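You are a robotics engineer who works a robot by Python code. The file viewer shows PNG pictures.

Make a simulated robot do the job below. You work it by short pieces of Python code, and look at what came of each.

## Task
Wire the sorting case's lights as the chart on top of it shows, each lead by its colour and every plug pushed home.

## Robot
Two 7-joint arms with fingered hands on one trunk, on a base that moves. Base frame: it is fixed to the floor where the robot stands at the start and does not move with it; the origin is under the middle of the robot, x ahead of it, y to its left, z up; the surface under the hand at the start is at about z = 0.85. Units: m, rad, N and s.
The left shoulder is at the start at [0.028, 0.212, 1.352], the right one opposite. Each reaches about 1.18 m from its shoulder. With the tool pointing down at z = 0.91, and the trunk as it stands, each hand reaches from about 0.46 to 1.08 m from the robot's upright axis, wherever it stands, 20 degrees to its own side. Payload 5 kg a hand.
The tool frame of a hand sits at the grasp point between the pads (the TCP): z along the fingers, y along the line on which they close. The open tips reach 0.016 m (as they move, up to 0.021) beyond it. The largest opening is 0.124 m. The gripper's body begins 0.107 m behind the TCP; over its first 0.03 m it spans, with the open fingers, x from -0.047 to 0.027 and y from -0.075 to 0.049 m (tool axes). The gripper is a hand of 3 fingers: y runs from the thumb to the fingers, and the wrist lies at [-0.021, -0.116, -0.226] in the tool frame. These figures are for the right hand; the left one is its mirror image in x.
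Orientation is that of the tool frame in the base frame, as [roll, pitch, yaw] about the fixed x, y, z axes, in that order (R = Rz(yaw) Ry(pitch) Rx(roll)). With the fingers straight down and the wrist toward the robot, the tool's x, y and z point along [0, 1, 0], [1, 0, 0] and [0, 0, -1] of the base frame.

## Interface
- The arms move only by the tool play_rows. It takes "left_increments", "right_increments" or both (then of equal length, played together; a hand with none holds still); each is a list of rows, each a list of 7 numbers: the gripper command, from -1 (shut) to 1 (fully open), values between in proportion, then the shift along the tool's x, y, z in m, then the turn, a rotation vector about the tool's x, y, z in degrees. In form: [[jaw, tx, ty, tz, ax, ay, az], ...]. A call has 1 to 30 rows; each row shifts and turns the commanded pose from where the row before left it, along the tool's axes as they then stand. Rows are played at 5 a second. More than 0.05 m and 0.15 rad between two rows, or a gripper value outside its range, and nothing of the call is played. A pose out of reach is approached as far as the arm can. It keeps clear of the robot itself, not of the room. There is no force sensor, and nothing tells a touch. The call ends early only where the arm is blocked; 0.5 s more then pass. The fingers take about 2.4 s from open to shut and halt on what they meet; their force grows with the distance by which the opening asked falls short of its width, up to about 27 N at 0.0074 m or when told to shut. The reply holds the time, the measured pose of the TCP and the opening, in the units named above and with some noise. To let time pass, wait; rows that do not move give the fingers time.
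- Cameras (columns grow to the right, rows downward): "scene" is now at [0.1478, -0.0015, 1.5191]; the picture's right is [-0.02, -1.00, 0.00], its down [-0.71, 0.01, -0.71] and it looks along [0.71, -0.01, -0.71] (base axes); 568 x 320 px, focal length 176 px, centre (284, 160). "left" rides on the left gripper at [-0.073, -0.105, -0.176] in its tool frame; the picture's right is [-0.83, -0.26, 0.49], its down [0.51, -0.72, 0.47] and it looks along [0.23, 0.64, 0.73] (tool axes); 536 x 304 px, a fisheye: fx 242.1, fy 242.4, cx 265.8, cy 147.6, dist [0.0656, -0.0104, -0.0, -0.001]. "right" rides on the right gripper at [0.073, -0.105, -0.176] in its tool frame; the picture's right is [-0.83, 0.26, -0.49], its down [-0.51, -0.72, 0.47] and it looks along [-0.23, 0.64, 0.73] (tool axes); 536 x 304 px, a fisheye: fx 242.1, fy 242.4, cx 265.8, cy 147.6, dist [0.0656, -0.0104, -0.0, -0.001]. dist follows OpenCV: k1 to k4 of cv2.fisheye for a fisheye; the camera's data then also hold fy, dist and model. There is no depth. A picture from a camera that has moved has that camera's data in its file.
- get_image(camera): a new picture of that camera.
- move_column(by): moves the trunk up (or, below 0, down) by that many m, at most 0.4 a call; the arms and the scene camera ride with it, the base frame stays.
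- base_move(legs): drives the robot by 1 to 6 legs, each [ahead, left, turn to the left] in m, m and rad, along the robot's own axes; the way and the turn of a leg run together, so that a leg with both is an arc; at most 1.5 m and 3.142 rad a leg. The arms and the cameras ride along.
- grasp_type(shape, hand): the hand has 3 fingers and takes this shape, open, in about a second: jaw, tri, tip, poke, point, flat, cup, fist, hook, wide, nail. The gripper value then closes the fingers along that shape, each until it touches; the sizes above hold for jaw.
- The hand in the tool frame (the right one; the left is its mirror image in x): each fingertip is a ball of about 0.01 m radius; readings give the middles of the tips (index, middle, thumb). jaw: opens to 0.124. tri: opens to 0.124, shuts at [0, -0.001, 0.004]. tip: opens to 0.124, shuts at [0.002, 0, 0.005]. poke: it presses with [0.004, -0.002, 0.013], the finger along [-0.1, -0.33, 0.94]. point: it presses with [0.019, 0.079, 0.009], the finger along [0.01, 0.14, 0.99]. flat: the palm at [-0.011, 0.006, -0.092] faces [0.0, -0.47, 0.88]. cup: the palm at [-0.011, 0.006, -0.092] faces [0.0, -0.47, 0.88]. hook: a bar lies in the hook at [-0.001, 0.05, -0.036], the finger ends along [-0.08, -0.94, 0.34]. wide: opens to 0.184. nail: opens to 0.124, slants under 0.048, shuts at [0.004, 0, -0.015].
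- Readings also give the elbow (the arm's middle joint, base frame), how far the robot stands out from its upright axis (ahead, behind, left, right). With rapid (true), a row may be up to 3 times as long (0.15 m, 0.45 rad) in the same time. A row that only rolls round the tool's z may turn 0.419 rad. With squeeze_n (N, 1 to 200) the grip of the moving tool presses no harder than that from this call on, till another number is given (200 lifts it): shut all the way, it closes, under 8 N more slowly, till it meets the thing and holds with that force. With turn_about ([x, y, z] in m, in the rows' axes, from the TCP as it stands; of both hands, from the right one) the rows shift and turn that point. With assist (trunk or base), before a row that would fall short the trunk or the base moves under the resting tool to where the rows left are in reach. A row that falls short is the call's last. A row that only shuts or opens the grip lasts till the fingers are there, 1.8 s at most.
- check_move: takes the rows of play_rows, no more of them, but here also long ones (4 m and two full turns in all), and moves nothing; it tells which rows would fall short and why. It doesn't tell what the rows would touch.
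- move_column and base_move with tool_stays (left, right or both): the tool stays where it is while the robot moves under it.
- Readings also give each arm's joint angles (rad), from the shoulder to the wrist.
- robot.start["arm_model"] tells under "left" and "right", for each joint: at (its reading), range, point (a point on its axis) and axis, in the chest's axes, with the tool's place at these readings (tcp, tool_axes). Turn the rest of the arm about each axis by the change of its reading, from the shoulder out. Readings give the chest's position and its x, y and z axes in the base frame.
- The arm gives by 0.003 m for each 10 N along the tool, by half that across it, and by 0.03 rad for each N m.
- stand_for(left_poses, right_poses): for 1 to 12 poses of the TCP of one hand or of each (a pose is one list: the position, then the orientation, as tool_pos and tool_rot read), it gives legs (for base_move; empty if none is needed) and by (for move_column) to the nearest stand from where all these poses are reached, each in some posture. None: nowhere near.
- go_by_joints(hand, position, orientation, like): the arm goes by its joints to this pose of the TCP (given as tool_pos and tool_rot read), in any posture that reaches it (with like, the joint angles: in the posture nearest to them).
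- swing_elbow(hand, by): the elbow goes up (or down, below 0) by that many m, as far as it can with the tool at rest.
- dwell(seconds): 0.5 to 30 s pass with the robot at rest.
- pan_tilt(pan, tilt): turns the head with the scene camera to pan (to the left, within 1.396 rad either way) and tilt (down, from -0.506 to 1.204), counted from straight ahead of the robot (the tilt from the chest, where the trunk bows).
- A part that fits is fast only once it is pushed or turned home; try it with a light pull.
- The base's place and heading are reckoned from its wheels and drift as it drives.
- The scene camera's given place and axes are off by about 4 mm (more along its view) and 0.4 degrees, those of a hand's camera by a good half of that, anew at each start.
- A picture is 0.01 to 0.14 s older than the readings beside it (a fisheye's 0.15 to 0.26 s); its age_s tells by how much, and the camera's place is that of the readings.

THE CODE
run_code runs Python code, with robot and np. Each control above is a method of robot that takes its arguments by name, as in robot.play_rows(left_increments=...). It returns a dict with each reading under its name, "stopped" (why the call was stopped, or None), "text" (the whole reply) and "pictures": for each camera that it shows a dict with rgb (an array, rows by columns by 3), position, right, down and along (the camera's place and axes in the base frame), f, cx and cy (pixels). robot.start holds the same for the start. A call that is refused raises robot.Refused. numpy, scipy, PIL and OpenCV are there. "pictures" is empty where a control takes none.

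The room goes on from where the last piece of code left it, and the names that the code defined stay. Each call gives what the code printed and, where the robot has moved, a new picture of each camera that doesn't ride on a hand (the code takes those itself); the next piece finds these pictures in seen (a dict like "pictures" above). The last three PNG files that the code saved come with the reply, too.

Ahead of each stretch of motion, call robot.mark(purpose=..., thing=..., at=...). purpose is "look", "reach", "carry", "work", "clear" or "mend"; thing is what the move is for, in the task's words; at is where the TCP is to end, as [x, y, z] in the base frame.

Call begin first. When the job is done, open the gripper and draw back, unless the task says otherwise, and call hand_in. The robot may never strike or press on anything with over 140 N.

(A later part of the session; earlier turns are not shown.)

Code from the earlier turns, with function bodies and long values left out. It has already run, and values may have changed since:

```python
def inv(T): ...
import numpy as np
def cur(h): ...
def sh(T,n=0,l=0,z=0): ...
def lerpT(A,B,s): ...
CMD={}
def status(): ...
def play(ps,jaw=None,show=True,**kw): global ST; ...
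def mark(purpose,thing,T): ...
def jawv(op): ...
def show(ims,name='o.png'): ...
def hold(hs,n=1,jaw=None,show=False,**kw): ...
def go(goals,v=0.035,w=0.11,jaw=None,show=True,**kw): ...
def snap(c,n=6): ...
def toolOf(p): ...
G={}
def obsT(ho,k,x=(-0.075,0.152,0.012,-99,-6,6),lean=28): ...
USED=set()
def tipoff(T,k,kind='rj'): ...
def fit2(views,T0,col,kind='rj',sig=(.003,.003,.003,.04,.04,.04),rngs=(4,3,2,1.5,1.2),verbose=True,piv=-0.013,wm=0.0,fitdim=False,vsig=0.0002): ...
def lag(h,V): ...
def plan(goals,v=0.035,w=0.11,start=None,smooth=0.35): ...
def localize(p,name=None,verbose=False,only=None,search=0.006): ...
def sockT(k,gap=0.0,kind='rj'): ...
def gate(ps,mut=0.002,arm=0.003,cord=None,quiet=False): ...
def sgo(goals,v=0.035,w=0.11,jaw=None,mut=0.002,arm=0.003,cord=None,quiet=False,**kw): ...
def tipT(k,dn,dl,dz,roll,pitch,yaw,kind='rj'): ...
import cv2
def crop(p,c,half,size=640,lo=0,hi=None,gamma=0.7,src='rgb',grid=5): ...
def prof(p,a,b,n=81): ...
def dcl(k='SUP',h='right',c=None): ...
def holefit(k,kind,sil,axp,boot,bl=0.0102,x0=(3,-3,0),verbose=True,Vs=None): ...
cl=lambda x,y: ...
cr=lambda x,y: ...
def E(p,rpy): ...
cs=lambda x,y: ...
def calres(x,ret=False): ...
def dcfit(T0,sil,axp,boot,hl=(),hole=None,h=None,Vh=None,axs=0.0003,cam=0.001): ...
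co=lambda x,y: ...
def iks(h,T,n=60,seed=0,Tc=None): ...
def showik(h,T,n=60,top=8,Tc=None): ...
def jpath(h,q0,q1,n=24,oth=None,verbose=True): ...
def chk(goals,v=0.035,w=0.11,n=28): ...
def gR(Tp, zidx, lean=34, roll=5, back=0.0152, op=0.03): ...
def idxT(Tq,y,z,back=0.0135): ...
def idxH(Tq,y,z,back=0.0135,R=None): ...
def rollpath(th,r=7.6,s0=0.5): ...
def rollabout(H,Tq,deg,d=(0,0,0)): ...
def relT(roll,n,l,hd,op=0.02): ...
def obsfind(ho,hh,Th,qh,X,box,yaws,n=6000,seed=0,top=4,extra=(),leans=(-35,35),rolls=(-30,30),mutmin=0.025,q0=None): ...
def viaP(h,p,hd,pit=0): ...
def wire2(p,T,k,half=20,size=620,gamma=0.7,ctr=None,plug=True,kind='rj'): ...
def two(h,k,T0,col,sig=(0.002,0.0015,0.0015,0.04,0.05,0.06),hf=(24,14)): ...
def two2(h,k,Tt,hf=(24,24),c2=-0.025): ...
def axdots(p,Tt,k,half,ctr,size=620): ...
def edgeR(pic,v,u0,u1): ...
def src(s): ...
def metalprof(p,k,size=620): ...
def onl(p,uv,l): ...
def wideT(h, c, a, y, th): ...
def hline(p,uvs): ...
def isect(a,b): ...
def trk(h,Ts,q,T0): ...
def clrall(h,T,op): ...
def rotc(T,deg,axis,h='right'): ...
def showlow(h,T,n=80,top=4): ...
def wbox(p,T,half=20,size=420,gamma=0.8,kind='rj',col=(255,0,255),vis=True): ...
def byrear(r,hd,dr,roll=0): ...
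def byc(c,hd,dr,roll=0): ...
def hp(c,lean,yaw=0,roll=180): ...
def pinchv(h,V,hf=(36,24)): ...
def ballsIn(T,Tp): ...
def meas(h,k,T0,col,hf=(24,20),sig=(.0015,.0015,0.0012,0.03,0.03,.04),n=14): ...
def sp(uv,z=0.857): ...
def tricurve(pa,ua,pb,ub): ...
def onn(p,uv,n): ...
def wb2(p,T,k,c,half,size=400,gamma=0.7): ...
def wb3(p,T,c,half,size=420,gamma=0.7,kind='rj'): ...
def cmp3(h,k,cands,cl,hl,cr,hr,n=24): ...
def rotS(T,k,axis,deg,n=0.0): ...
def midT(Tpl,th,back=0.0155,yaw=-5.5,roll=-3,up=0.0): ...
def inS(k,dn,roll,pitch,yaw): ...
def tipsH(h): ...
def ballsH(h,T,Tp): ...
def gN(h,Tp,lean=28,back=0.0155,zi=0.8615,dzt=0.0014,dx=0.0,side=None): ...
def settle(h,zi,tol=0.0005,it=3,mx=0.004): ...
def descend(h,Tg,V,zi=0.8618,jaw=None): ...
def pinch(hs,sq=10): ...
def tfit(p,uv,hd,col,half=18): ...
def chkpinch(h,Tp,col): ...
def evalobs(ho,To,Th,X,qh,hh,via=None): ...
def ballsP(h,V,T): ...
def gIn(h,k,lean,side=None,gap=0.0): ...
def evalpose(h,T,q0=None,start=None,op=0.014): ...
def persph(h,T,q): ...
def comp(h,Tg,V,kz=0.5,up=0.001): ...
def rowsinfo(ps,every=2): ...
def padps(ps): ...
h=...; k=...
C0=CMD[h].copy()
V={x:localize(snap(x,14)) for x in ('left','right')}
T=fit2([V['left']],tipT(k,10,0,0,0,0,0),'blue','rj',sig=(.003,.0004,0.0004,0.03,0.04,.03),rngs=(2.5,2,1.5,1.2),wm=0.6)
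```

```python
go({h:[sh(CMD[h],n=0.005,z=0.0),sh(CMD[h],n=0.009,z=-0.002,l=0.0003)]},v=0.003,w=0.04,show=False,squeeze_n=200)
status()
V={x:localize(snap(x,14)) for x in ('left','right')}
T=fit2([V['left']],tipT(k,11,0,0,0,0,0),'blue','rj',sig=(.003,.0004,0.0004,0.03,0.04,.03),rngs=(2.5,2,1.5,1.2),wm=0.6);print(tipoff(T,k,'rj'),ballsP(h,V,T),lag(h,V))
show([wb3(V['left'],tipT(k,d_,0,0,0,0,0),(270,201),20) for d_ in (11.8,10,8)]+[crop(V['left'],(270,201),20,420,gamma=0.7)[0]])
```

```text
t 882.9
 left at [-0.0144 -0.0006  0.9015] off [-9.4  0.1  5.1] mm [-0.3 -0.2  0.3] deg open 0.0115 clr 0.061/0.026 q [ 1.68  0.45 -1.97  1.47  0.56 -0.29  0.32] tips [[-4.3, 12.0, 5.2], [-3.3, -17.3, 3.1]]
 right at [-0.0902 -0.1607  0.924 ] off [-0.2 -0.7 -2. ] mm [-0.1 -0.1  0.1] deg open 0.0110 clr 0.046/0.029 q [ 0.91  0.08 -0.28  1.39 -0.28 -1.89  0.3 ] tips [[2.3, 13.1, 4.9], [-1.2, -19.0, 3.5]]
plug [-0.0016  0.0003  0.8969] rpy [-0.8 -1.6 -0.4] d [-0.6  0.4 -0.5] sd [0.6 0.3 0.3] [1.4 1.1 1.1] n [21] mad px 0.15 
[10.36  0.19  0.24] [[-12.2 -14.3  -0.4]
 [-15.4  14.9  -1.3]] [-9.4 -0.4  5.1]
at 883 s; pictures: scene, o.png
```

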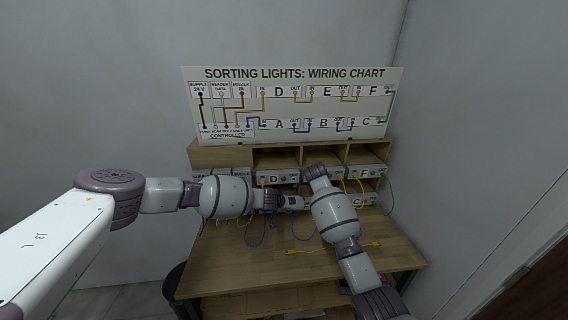

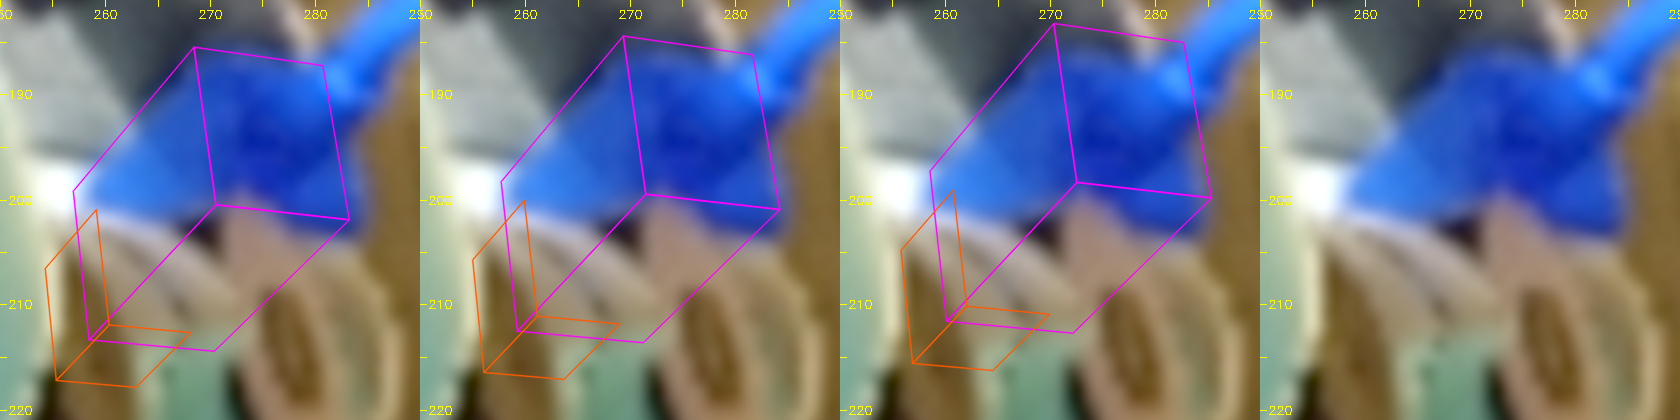

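```python
go({h:[sh(CMD[h],n=0.0035,z=-0.0008,l=0.0005)]},v=0.003,w=0.04,show=False,squeeze_n=200)
status()
V={x:localize(snap(x,14)) for x in ('left','right')}
T=fit2([V['left']],tipT(k,11,0,0,0,0,0),'blue','rj',sig=(.003,.0004,0.0004,0.03,0.04,.03),rngs=(2.5,2,1.5,1.2),wm=0.6);print(tipoff(T,k,'rj'),ballsP(h,V,T),lag(h,V))
show([wb3(V['left'],tipT(k,d_,0,0,0,0,0),(270,201),20) for d_ in (11.8,10,8)]+[crop(V['left'],(270,201),20,420,gamma=0.7)[0]])
```

```text
t 883.7
 left at [-0.0124 -0.0016  0.9005] off [-10.9  -1.3   4.9] mm [-0.4 -0.4  0.2] deg open 0.0115 clr 0.059/0.024 q [ 1.68  0.45 -1.97  1.46  0.57 -0.28  0.31] tips [[-4.3, 12.0, 5.2], [-3.3, -17.3, 3.1]]
 right at [-0.0907 -0.1607  0.9242] off [-0.7 -0.7 -1.8] mm [-0.1 -0.1  0.1] deg open 0.0109 clr 0.047/0.030 q [ 0.91  0.08 -0.28  1.39 -0.28 -1.89  0.3 ] tips [[2.5, 11.8, 5.1], [-1.2, -19.0, 3.5]]
plug [-0.0021  0.0004  0.8969] rpy [-1.  -2.  -0.1] d [-1.1  0.5 -0.6] sd [0.6 0.3 0.3] [1.4 1.2 1.2] n [24] mad px 0.11 
[9.91 0.41 0.32] [[-11.3 -14.7  -0.8]
 [-14.4  14.5  -1.6]] [-12.4  -1.3   5.4]
at 884 s; pictures: scene, o.png
```

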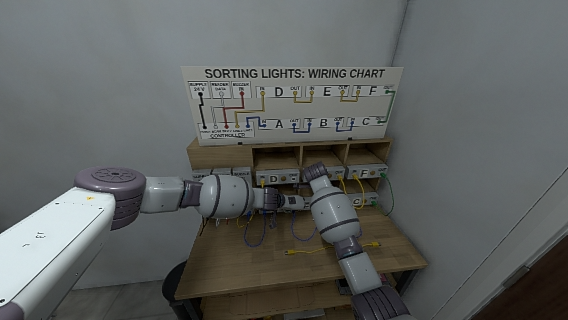

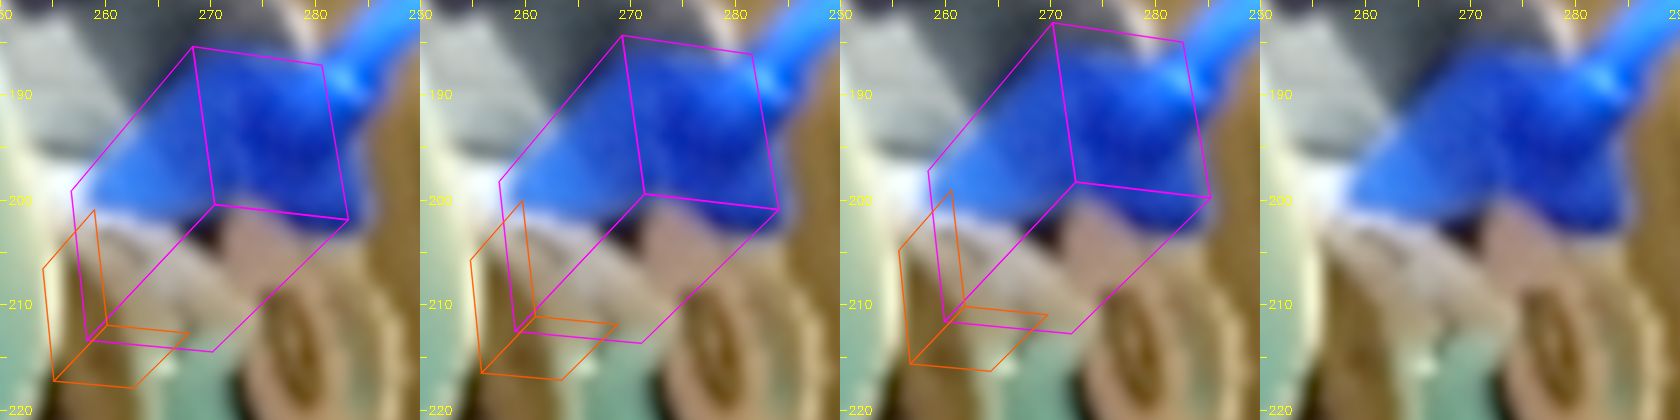

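```python
lg=np.array(lag(h,V))
go({h:[sh(CMD[h],n=lg[0]*1e-3-0.0005,l=lg[1]*1e-3*0.9,z=lg[2]*1e-3*0.95)]},v=0.005,w=0.04,show=False,squeeze_n=200)
status()
go({h:[sh(CMD[h],n=-0.0035)]},v=0.004,w=0.04,show=False,squeeze_n=200)
status();V={x:localize(snap(x,10)) for x in ('left','right')};print(lag(h,V));i0=wb3(V['left'],tipT(k,11.8,0,0,0,0,0),(270,201),20)
mark('clear','the blue lead (A OUT to B IN)',sh(CMD[h],n=-0.012,z=0.03))
hold([h],1,jaw={h:jawv(0.028)})
V={x:localize(snap(x,14)) for x in ('left','right')}
T=fit2([V['left']],tipT(k,11,0,0,0,0,0),'blue','rj',sig=(.003,.0003,0.0003,0.02,0.02,.02),rngs=(2.5,2,1.5,1.2),wm=0.6);print(tipoff(T,k,'rj'),ballsP(h,V,T),lag(h,V))
show([i0]+[wb3(V['left'],tipT(k,d_,0,0,0,0,0),(268,203),22) for d_ in (11.8,10)]+[wb3(V['right'],tipT(k,11.8,0,0,0,0,0),(86,46),40)])
```

```text
t 885.1
 left at [-0.0143 -0.0021  0.9017] off [ 0.1 -0.6  1. ] mm [-0.3 -0.2  0.3] deg open 0.0111 clr 0.064/0.028 q [ 1.68  0.45 -1.97  1.48  0.53 -0.3   0.35] tips [[-4.3, 12.0, 5.2], [-1.4, -17.6, 2.9]]
 right at [-0.0878 -0.1619  0.922 ] off [ 2.2 -1.9 -4. ] mm [-0.1 -0.2  0.1] deg open 0.0109 clr 0.044/0.028 q [ 0.91  0.08 -0.28  1.39 -0.28 -1.89  0.3 ] tips [[2.5, 11.8, 5.1], [-1.2, -19.0, 3.5]]
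t 885.7
 left at [-0.0147 -0.0005  0.9024] off [3.1 0.9 1.7] mm [-0.3 -0.   0.1] deg open 0.0108 clr 0.065/0.029 q [ 1.67  0.46 -1.96  1.49  0.53 -0.3   0.35] tips [[-4.3, 12.0, 5.2], [-1.4, -17.6, 2.9]]
 right at [-0.0875 -0.1621  0.9218] off [ 2.5 -2.1 -4.2] mm [-0.1 -0.1  0. ] deg open 0.0109 clr 0.044/0.028 q [ 0.91  0.08 -0.28  1.39 -0.28 -1.89  0.3 ] tips [[2.5, 11.8, 5.1], [-1.2, -19.0, 3.5]]
[2.6 0.  1.4]
plug [-0.0002  0.0002  0.897 ] rpy [-0.2 -1.2  0.3] d [ 0.8  0.2 -0.2] sd [0.5 0.2 0.2] [0.9 0.6 0.8] n [44] mad px 0.09 
[11.8   0.28  0.34] [[-12.5 -25.8   2.5]
 [-15.9  22.8  -1. ]] [1.8 0.3 0.2]
at 887 s; pictures: scene, o.png
```

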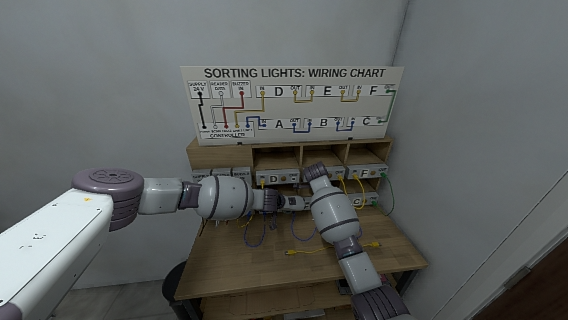

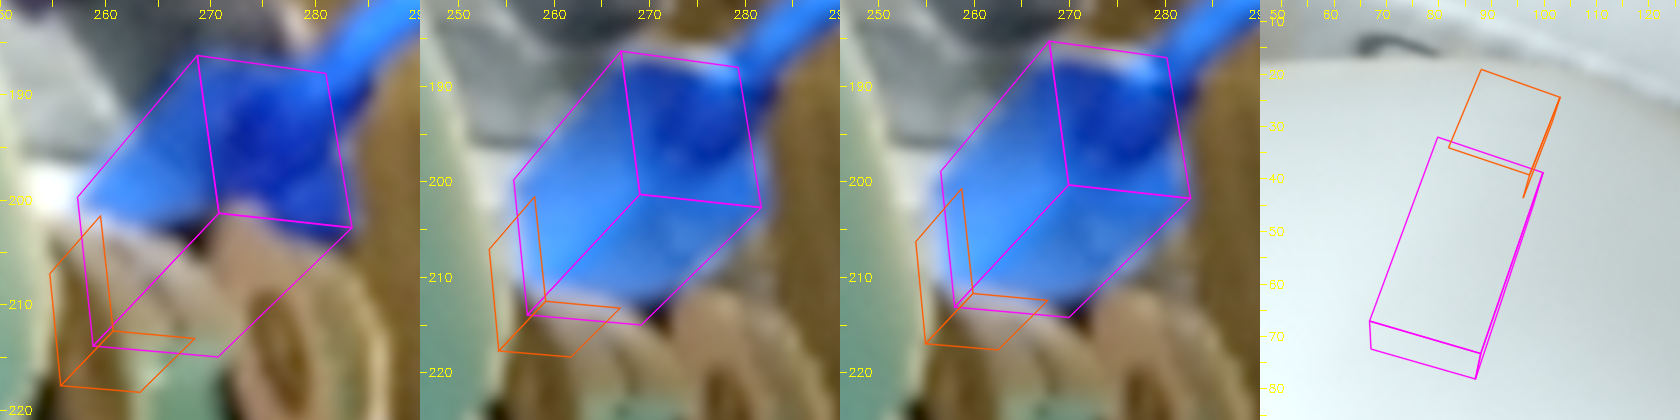

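```python
USED.add('Aout')
OL=obsT('left','Bin')
WL=[sh(CMD['left'],n=-0.012,z=0.026,l=0.002)]
m=lerpT(WL[0],OL,0.35);m[:3,3]=[-0.06,0.07,0.94];WL.append(m)
m=lerpT(WL[0],OL,0.75);m[:3,3]=[-0.075,0.09,0.93];WL+= [m,OL]
r1=viaP('right',(-0.125,-0.165,0.925),-80);r2=viaP('right',(-0.11,-0.11,0.935),-35);r3=viaP('right',(-0.06,-0.074,0.925),-5)
WR=[r1,r2,r3,sockT('Bin',0.011,'rj')@inv(G['right'])]
pR=plan({'right':WR},0.025,0.12)['right'];pL=plan({'left':WL},0.012,0.075)['left'];print(len(pR),len(pL))
pL=[pL[0]]*2+pL
ps=padps({'right':pR,'left':pL});rowsinfo(ps)
```

```text
26 33
0 [ 0.    -0.001  0.892] [-0.101 -0.173  0.917] chord 0.166 mut 0.036 [11, 10] cord [np.float64(0.002), np.float64(0.046)] arm [0.068, 0.046]
2 [ 0.    -0.001  0.892] [-0.103 -0.173  0.918] chord 0.166 mut 0.032 [11, 10] cord [np.float64(0.002), np.float64(0.047)] arm [0.068, 0.055]
4 [-0.001 -0.     0.895] [-0.108 -0.172  0.919] chord 0.167 mut 0.028 [11, 10] cord [np.float64(0.004), np.float64(0.052)] arm [0.07, 0.081]
6 [-0.006  0.     0.905] [-0.115 -0.17   0.921] chord 0.167 mut 0.043 [9, 10] cord [np.float64(0.012), np.float64(0.061)] arm [0.075, 0.122]
8 [-0.013  0.005  0.918] [-0.122 -0.167  0.924] chord 0.169 mut 0.055 [13, 13] cord [np.float64(0.025), np.float64(0.066)] arm [0.085, 0.127]
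10 [-0.021  0.023  0.922] [-0.122 -0.156  0.927] chord 0.174 mut 0.058 [13, 13] cord [np.float64(0.043), np.float64(0.073)] arm [0.102, 0.134]
12 [-0.029  0.043  0.925] [-0.118 -0.141  0.93 ] chord 0.173 mut 0.059 [13, 13] cord [np.float64(0.059), np.float64(0.076)] arm [0.118, 0.14]
14 [-0.037  0.062  0.928] [-0.113 -0.125  0.932] chord 0.173 mut 0.060 [13, 15] cord [np.float64(0.065), np.float64(0.078)] arm [0.131, 0.146]
16 [-0.046  0.08   0.93 ] [-0.107 -0.109  0.934] chord 0.172 mut 0.058 [13, 15] cord [np.float64(0.059), np.float64(0.075)] arm [0.143, 0.125]
18 [-0.051  0.086  0.927] [-0.086 -0.094  0.93 ] chord 0.159 mut 0.048 [13, 15] cord [np.float64(0.056), np.float64(0.061)] arm [0.148, 0.114]
20 [-0.056  0.092  0.925] [-0.065 -0.078  0.926] chord 0.149 mut 0.041 [13, 15] cord [np.float64(0.053), np.float64(0.036)] arm [0.151, 0.114]
22 [-0.061  0.098  0.922] [-0.04  -0.075  0.91 ] chord 0.152 mut 0.051 [13, 15] cord [np.float64(0.05), np.float64(0.006)] arm [0.153, 0.083]
24 [-0.067  0.103  0.92 ] [-0.025 -0.076  0.898] chord 0.16 mut 0.061 [13, 13] cord [np.float64(0.048), np.float64(-0.012)] arm [0.152, 0.065]
26 [-0.071  0.103  0.915] [-0.023 -0.076  0.897] chord 0.16 mut 0.061 [13, 13] cord [np.float64(0.047), np.float64(-0.014)] arm [0.148, 0.063]
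28 [-0.075  0.099  0.907] [-0.023 -0.076  0.897] chord 0.154 mut 0.053 [13, 15] cord [np.float64(0.049), np.float64(-0.014)] arm [0.141, 0.063]
30 [-0.078  0.095  0.901] [-0.023 -0.076  0.897] chord 0.149 mut 0.048 [13, 15] cord [np.float64(0.05), np.float64(-0.014)] arm [0.135, 0.063]
32 [-0.08   0.093  0.898] [-0.023 -0.076  0.897] chord 0.147 mut 0.042 [10, 11] cord [np.float64(0.05), np.float64(-0.014)] arm [0.13, 0.063]
34 [-0.08   0.092  0.897] [-0.023 -0.076  0.897] chord 0.146 mut 0.038 [10, 11] cord [np.float64(0.05), np.float64(-0.014)] arm [0.129, 0.063]
at 887 s; pictures: none, as the robot has not moved
```

```python
if gate(ps):
    mark('carry','the blue lead (A OUT to B IN)',WR[-1])
    play(ps,show=False,squeeze_n=12);status()
    h='right';k='Bin'
    T,V=meas(h,k,cur(h)@G[h],'blue',hf=(30,26),sig=(.003,.002,0.002,0.05,0.05,.06));print(ballsP(h,V,T))
    show([cv2.resize(V[x]['rgb'].astype(np.uint8),None,fx=1.5,fy=1.5) for x in ('left','right')],'a.png')
```

```text
rows 35 {'right': [0.046, 0.029, 0.109, 0.0], 'left': [0.068, 0.032, 0.243, 0.0]} mut 0.028 cord {'right': -0.014, 'left': 0.002} OK
t 894.9
 left at [-0.0763  0.0775  0.9097] off [2.7 1.5 0.7] mm [ 0.3 -0.1  0.2] deg open 0.0293 clr 0.126/0.039 q [ 1.39  0.3  -1.52  1.52  0.4  -1.76  1.34] tips [[-1.7, 24.3, 4.4], [0.4, -24.5, 3.0]]
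 right at [-0.0388 -0.0761  0.9003] off [ 1.4 -1.6 -5.5] mm [-0.1  0.1  0.5] deg open 0.0106 clr 0.062/0.046 q [ 0.92  0.46 -0.55  1.4   1.23 -1.19 -1.37] tips [[3.4, 13.2, 5.0], [-1.0, -19.1, 4.0]]
plug [-0.021  -0.0786  0.8944] rpy [-2.8 -6.1  1.3] d [ 0.8 -1.2  1.5] sd [0.4 0.2 0.4] [1.1 0.9 0.6] n [24, 54] mad px 0.11 
tip [-9.03 -2.32 -1.28] lag [ 0.7 -2.4 -4.3]
[[-17.6  15.5   4.5]
 [-17.5 -17.1   3.9]]
at 895 s; pictures: scene, o.png, a.png
```

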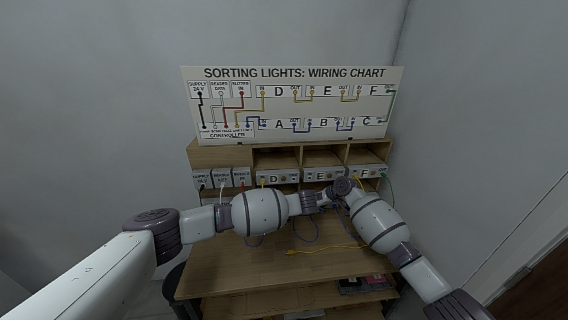

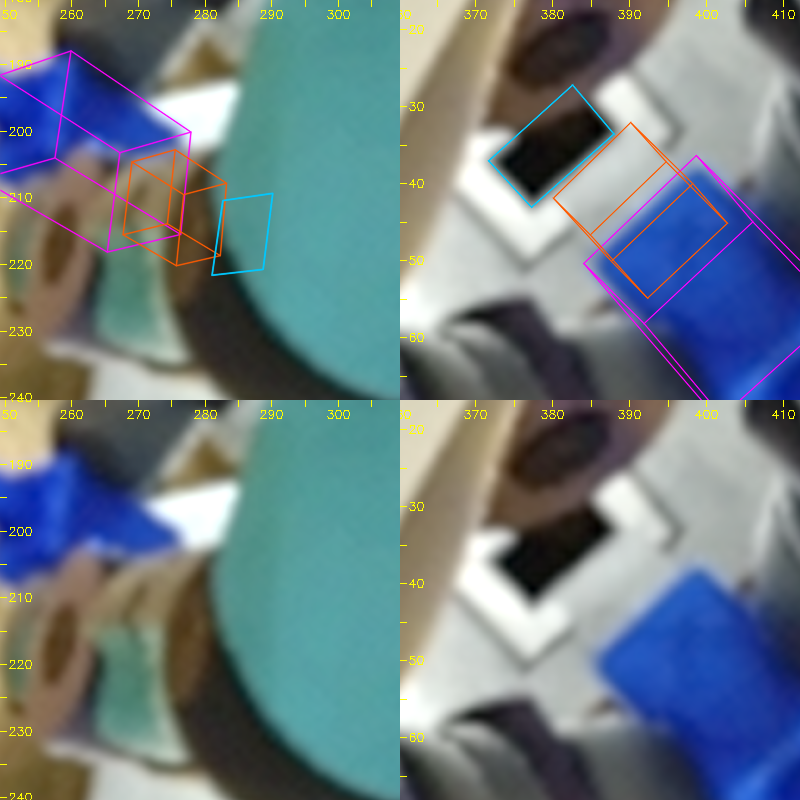

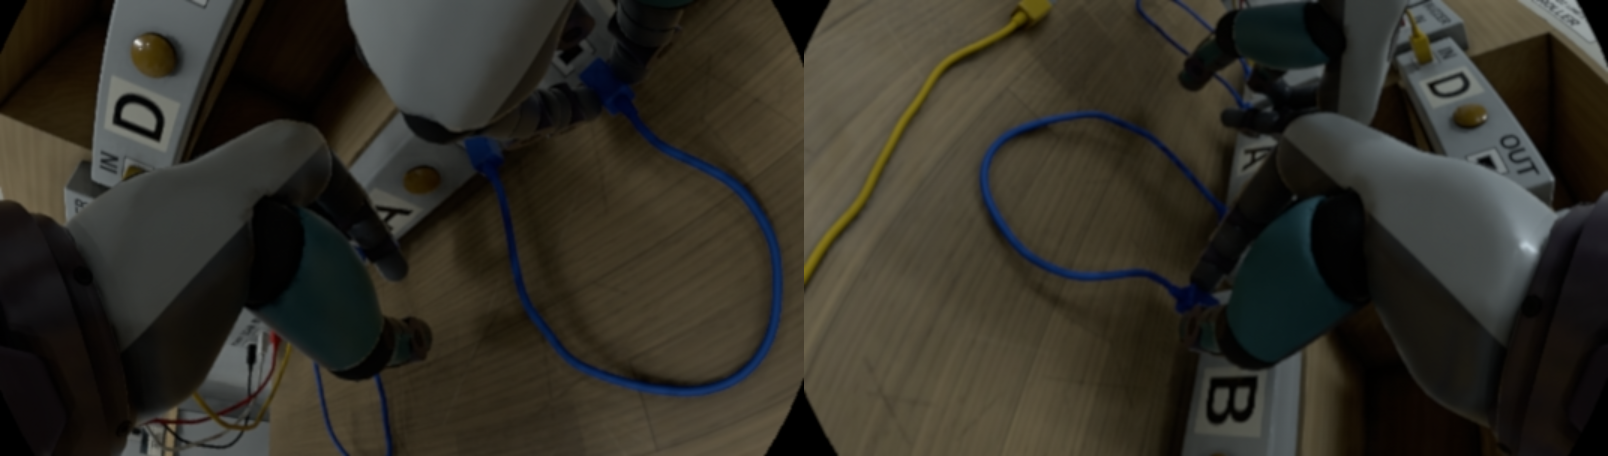

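```python
G[h]=inv(toolOf(V[h]))@T
new=tipT(k,-3,0,0,-1,-1,0)@inv(T)@CMD[h];mark('carry','the blue lead (A OUT to B IN)',new)
sgo({h:[new]},v=0.004,w=0.03)
status()
T,V=meas(h,k,toolOf(localize(snap(h,4)))@G[h],'blue',hf=(26,26));print(ballsP(h,V,T))
```

```text
rows 6 {'right': [0.043, 0.039, 0.753, 0.0]} mut 0.037 cord {'right': -0.015} OK
t 896.4
 left at [-0.0762  0.0775  0.9097] off [2.8 1.5 0.7] mm [ 0.2 -0.1  0.3] deg open 0.0293 clr 0.127/0.039 q [ 1.39  0.3  -1.52  1.52  0.4  -1.76  1.34] tips [[-1.7, 24.3, 4.4], [0.4, -24.5, 3.0]]
 right at [-0.0304 -0.0749  0.9075] off [ 2.6 -3.1 -2.4] mm [0.2 0.1 0.3] deg open 0.0106 clr 0.041/0.037 q [ 0.96  0.44 -0.55  1.33  1.25 -1.25 -1.33] tips [[3.4, 13.2, 5.0], [-1.0, -19.1, 4.0]]
plug [-0.0148 -0.0764  0.8959] rpy [-0.9 -1.6  0.6] d [ 0.1  0.3 -0.6] sd [0.4 0.2 0.4] [0.9 0.6 0.4] n [22, 66] mad px 0.08 
tip [-2.85 -0.27 -0.69] lag [ 0.3 -3.1 -4.8]
[[-17.5  15.3   5. ]
 [-17.7 -17.3   4.6]]
at 896 s; pictures: scene, o.png
```

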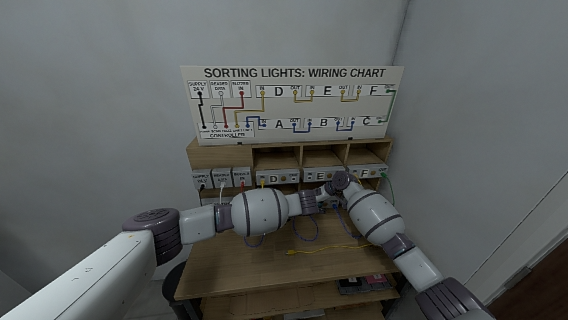

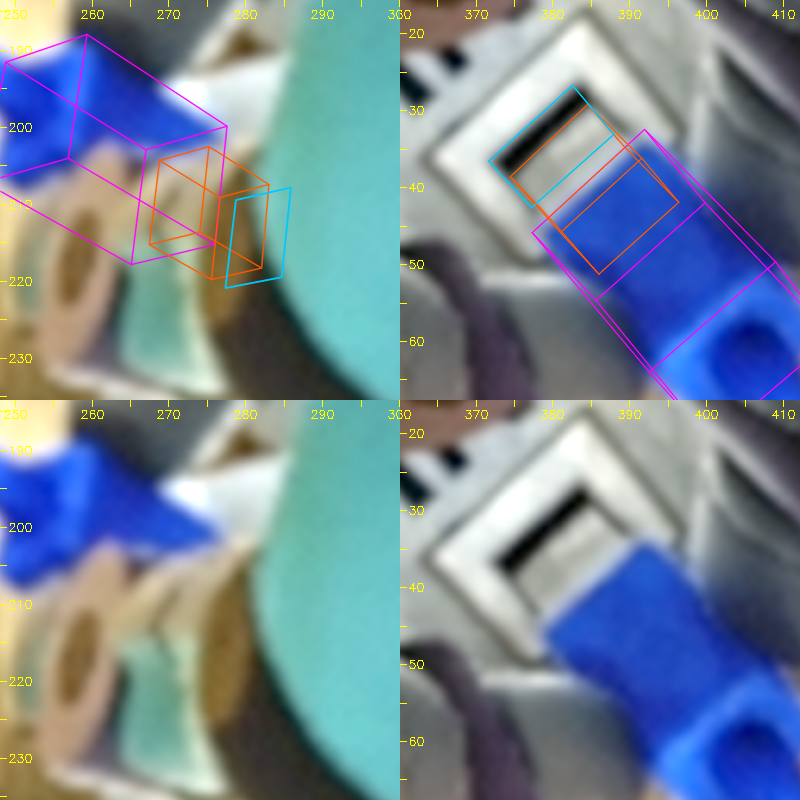

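```python
status()
V=cmp3(h,k,[(-2.85,-0.27,-0.69,-0.9,-1.6,0.6),(-3.9,-0.27,0.2,-0.9,-1.6,0.6),(-1.8,-0.27,-1.55,-0.9,-1.6,0.6)],(261,201),20,(392,45),26)
```

```text
t 896.4
 left at [-0.0762  0.0775  0.9097] off [2.8 1.5 0.7] mm [ 0.2 -0.1  0.3] deg open 0.0293 clr 0.127/0.039 q [ 1.39  0.3  -1.52  1.52  0.4  -1.76  1.34] tips [[-1.7, 24.3, 4.4], [0.4, -24.5, 3.0]]
 right at [-0.0304 -0.0749  0.9075] off [ 2.6 -3.1 -2.4] mm [0.2 0.1 0.3] deg open 0.0106 clr 0.041/0.037 q [ 0.96  0.44 -0.55  1.33  1.25 -1.25 -1.33] tips [[3.4, 13.2, 5.0], [-1.0, -19.1, 4.0]]
lag [ 0.3 -3.1 -4.8]
at 896 s; pictures: o.png
```

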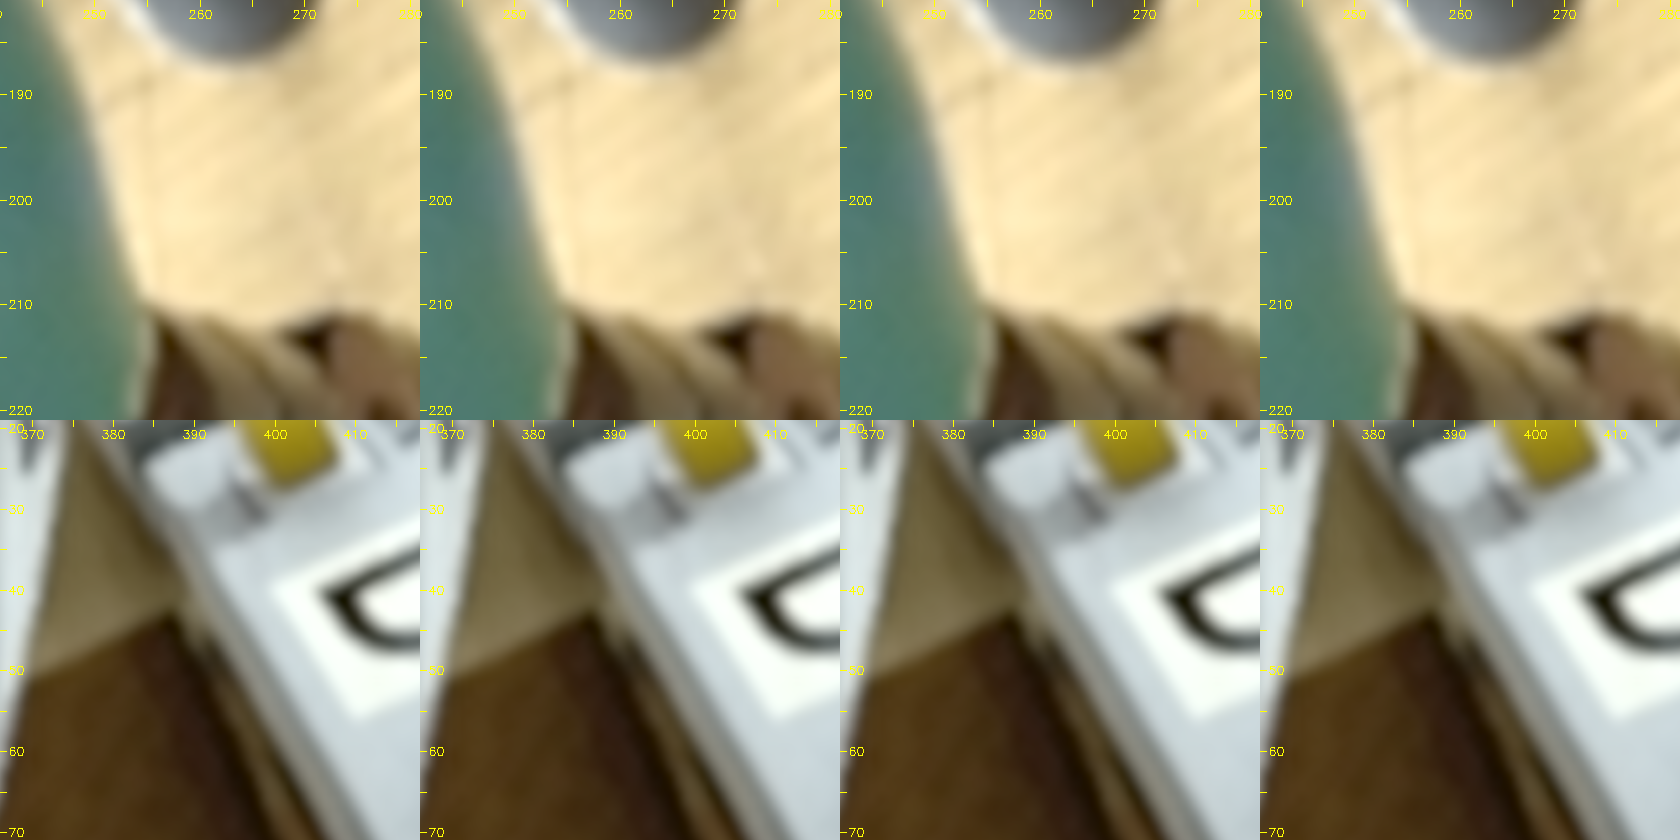

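```python
V=cmp3(h,k,[(-2.85,-0.27,-0.69,-0.9,-1.6,0.6),(-3.9,-0.27,0.2,-0.9,-1.6,0.6),(-1.8,-0.27,-1.55,-0.9,-1.6,0.6)],(394,47),28,(261,201),20)
```

```text
lag [ 0.3 -3.1 -4.8]
at 896 s; pictures: o.png
```

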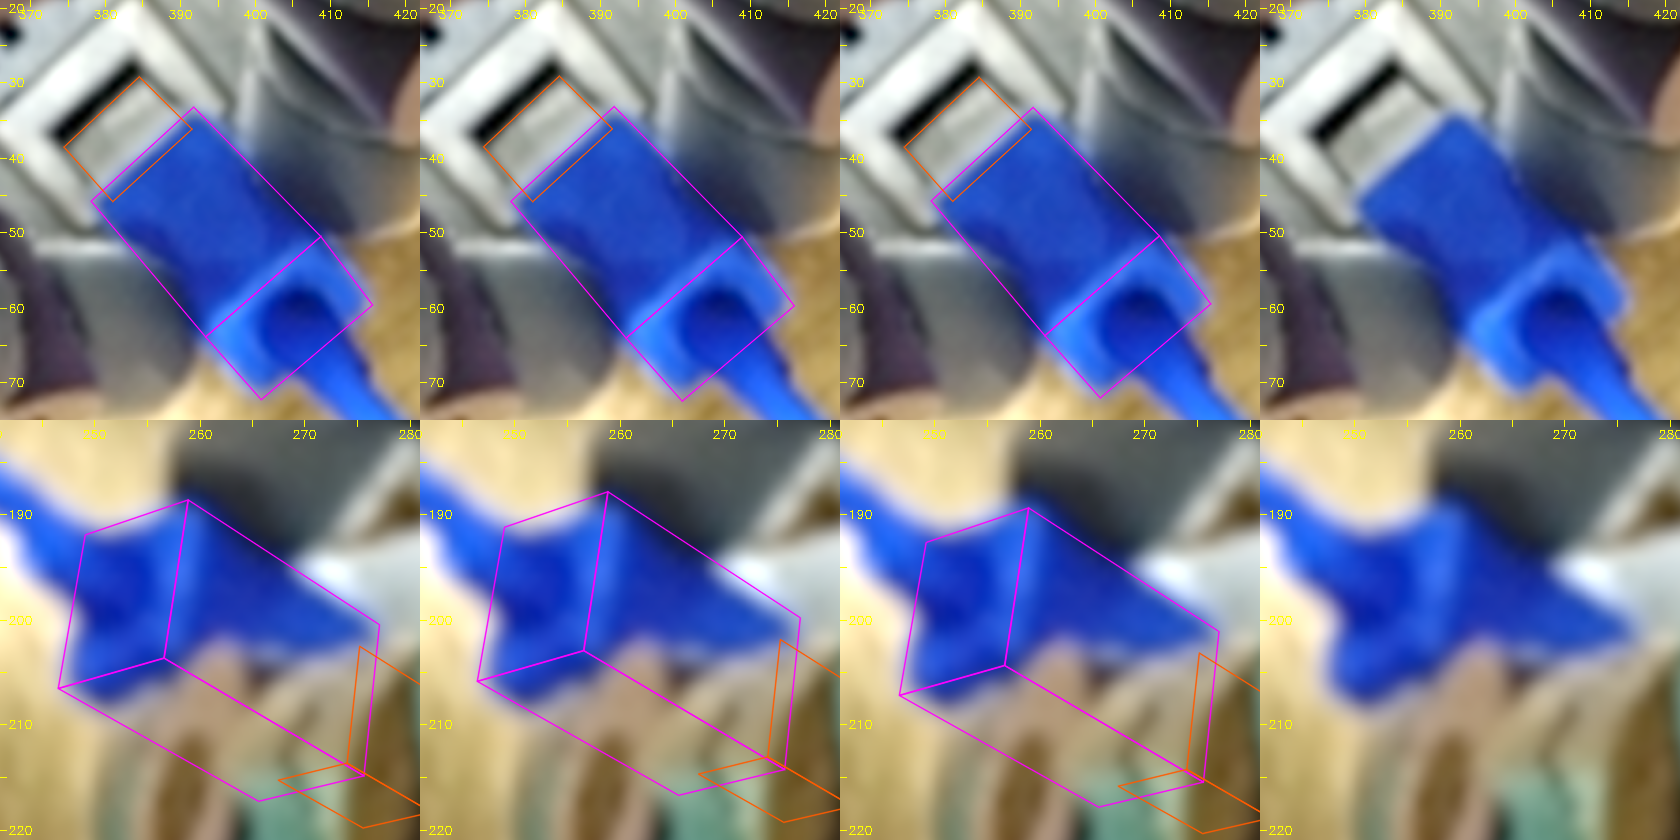

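```python
G[h]=inv(toolOf(V[h]))@tipT(k,-3.0,-0.25,-0.55,-0.9,-0.8,0.6)
mark('work','the blue lead (A OUT to B IN)',sh(CMD[h],n=0.0075))
go({h:[sh(CMD[h],n=0.0015,z=0.0001),sh(CMD[h],n=0.0075,z=-0.0002,l=-0.0002)]},v=0.0025,w=0.04,show=False)
status()
V={x:localize(snap(x,10)) for x in ('left','right')};Tp=toolOf(V[h])@G[h];e=tipoff(Tp,k,'rj');print(e)
V=cmp3(h,k,[(4,0,0,0,0,0),(2,0,0,0,0,0),(0,0,0,0,0,0)],(390,43),28,(261,201),20)
```

```text
t 897.9
 left at [-0.0766  0.0776  0.9095] off [2.4 1.6 0.5] mm [ 0.2 -0.1  0.3] deg open 0.0293 clr 0.127/0.039 q [ 1.39  0.3  -1.52  1.52  0.4  -1.76  1.34] tips [[-1.7, 24.3, 4.4], [0.4, -24.5, 3.0]]
 right at [-0.025  -0.0741  0.9058] off [ 0.6 -2.1 -3.9] mm [0.1 0.1 0.2] deg open 0.0101 clr 0.035/0.031 q [ 0.98  0.43 -0.55  1.3   1.26 -1.25 -1.34] tips [[3.4, 13.2, 5.0], [0.9, -18.1, 2.9]]
[3.77 0.33 0.63]
lag [-0.4 -2.4 -3.4]
at 898 s; pictures: scene, o.png
```

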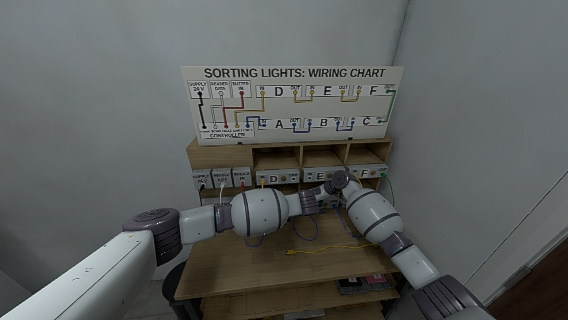

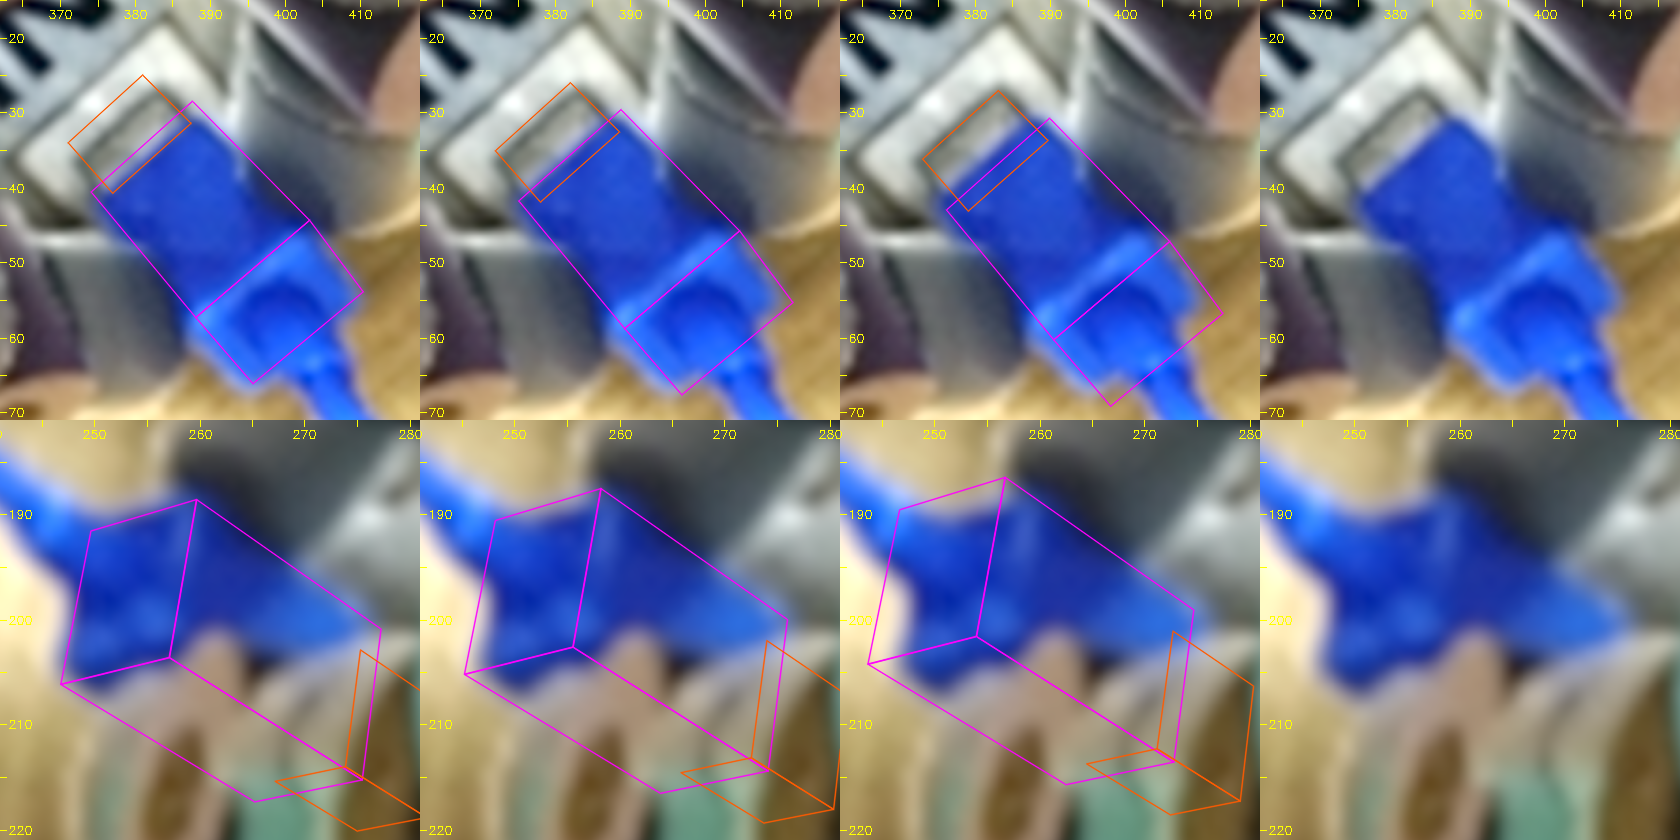

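```python
go({h:[sh(CMD[h],n=0.0015,z=-0.0003,l=-0.0006),sh(CMD[h],n=0.006,z=-0.0008,l=-0.0012)]},v=0.0022,w=0.04,show=False)
status()
T,V=meas(h,k,tipT(k,6.5,0,0,0,0,0),'blue',hf=(24,28),sig=(.002,.0006,0.0006,0.03,0.04,.04));print(ballsP(h,V,T))
```

```text
t 899.1
 left at [-0.0771  0.0782  0.9095] off [1.9 2.2 0.5] mm [ 0.2 -0.1  0.3] deg open 0.0293 clr 0.126/0.039 q [ 1.39  0.3  -1.52  1.52  0.4  -1.76  1.34] tips [[-1.7, 24.3, 4.4], [0.4, -24.5, 3.0]]
 right at [-0.0201 -0.0742  0.9076] off [-0.6 -1.  -1.3] mm [0.2 0.1 0.1] deg open 0.0086 clr 0.028/0.024 q [ 0.99  0.42 -0.55  1.28  1.26 -1.25 -1.36] tips [[3.8, 11.3, 5.9], [0.9, -18.1, 2.9]]
plug [-0.0052 -0.0757  0.8976] rpy [-1.7 -3.5  0.2] d [ 0.3  0.3 -0.2] sd [0.4 0.2 0.4] [1.  0.7 0.7] n [14, 55] mad px 0.15 
tip [6.75 0.38 1.37] lag [-1.9 -0.8 -2.4]
[[-16.2  13.4   4.3]
 [-17.7 -16.2   5.2]]
at 899 s; pictures: scene, o.png
```

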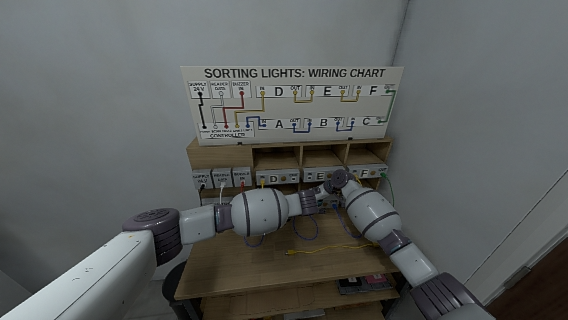

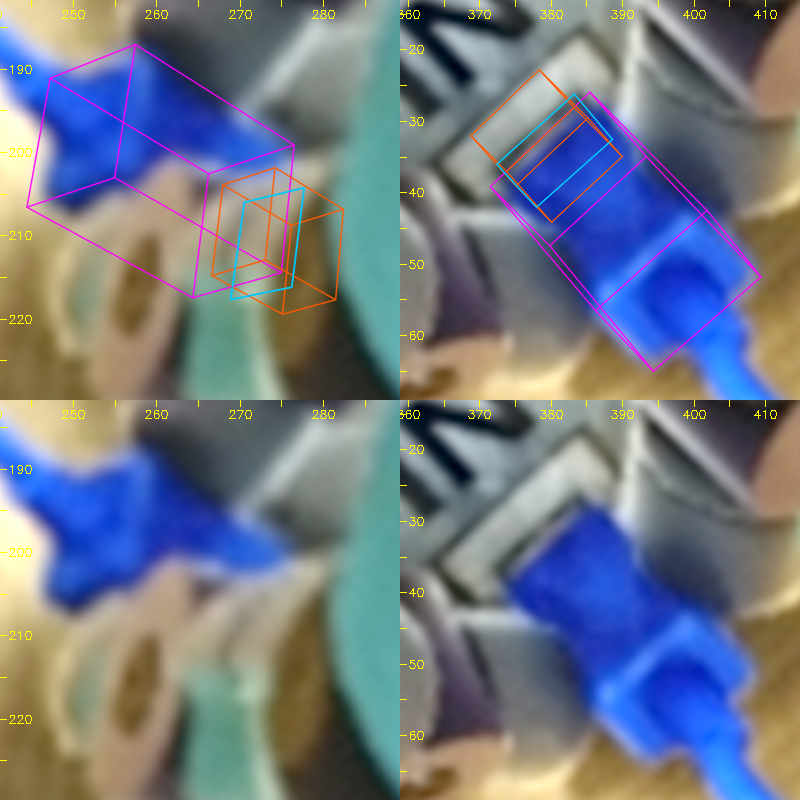

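```python
go({h:[sh(CMD[h],n=0.0065,z=-0.0018,l=-0.0012)]},v=0.003,w=0.04,show=False,squeeze_n=200)
status()
V=cmp3(h,k,[(11.8,0,0,0,0,0),(10,0,0,0,0,0),(8,0,0,0,0,0)],(388,41),28,(261,201),20)
print(ballsP(h,V,tipT(k,9.5,0,0,0,0,0)))
```

```text
t 900.3
 left at [-0.0776  0.0784  0.9098] off [1.4 2.5 0.8] mm [ 0.2 -0.1  0.1] deg open 0.0293 clr 0.128/0.040 q [ 1.39  0.3  -1.52  1.52  0.4  -1.76  1.34] tips [[-1.7, 24.3, 4.4], [0.4, -24.5, 3.0]]
 right at [-0.016  -0.0752  0.9065] off [-3.  -0.7 -0.6] mm [0.1 0.2 0.1] deg open 0.0096 clr 0.025/0.021 q [ 1.    0.41 -0.56  1.25  1.26 -1.25 -1.37] tips [[3.6, 11.7, 5.0], [0.2, -17.4, 3.4]]
lag [-2.7 -0.2 -1.6]
[[-13.6  13.6   3.5]
 [-14.1 -15.8   4. ]]
at 900 s; pictures: scene, o.png
```

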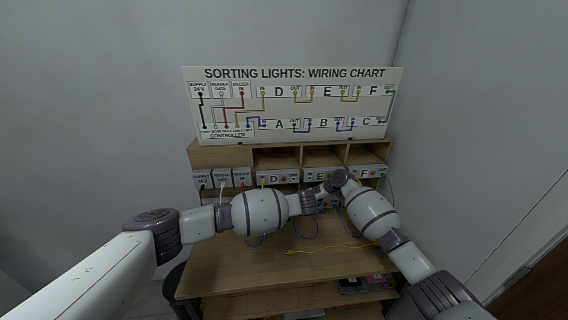

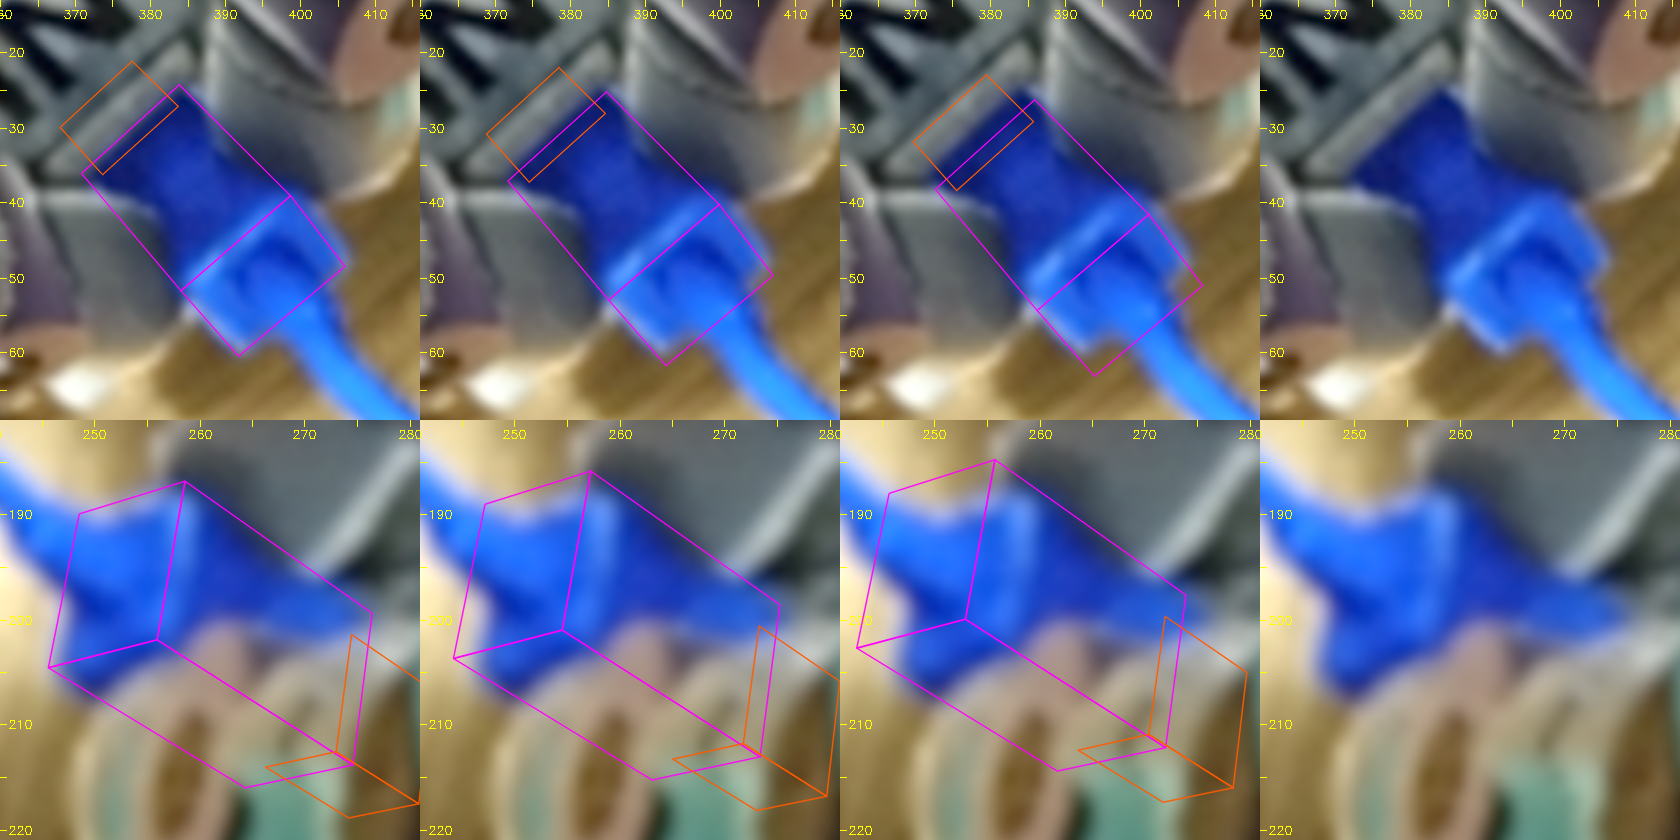

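```python
go({h:[sh(CMD[h],n=0.007,z=-0.0022,l=-0.0012)]},v=0.003,w=0.04,show=False,squeeze_n=200)
status()
V=cmp3(h,k,[(12.5,0,0,0,0,0),(11.8,0,0,0,0,0),(10.8,0,0,0,0,0)],(388,41),28,(261,201),20)
print(ballsP(h,V,tipT(k,11.8,0,0,0,0,0)))
```

```text
t 901.2
 left at [-0.0793  0.0774  0.91  ] off [-0.3  1.5  1. ] mm [ 0.  -0.2  0.1] deg open 0.0293 clr 0.130/0.043 q [ 1.39  0.31 -1.52  1.52  0.4  -1.76  1.34] tips [[-1.7, 24.3, 4.4], [0.4, -24.5, 3.0]]
 right at [-0.0138 -0.0737  0.9055] off [-7.8  1.9  0.6] mm [0.1 0.4 0. ] deg open 0.0099 clr 0.023/0.020 q [ 1.    0.4  -0.56  1.24  1.26 -1.25 -1.38] tips [[3.6, 11.7, 5.0], [0.2, -17.4, 3.4]]
lag [-8.1  1.1  0.9]
[[-14.3  13.7   3.8]
 [-14.8 -15.6   4.3]]
at 901 s; pictures: scene, o.png
```

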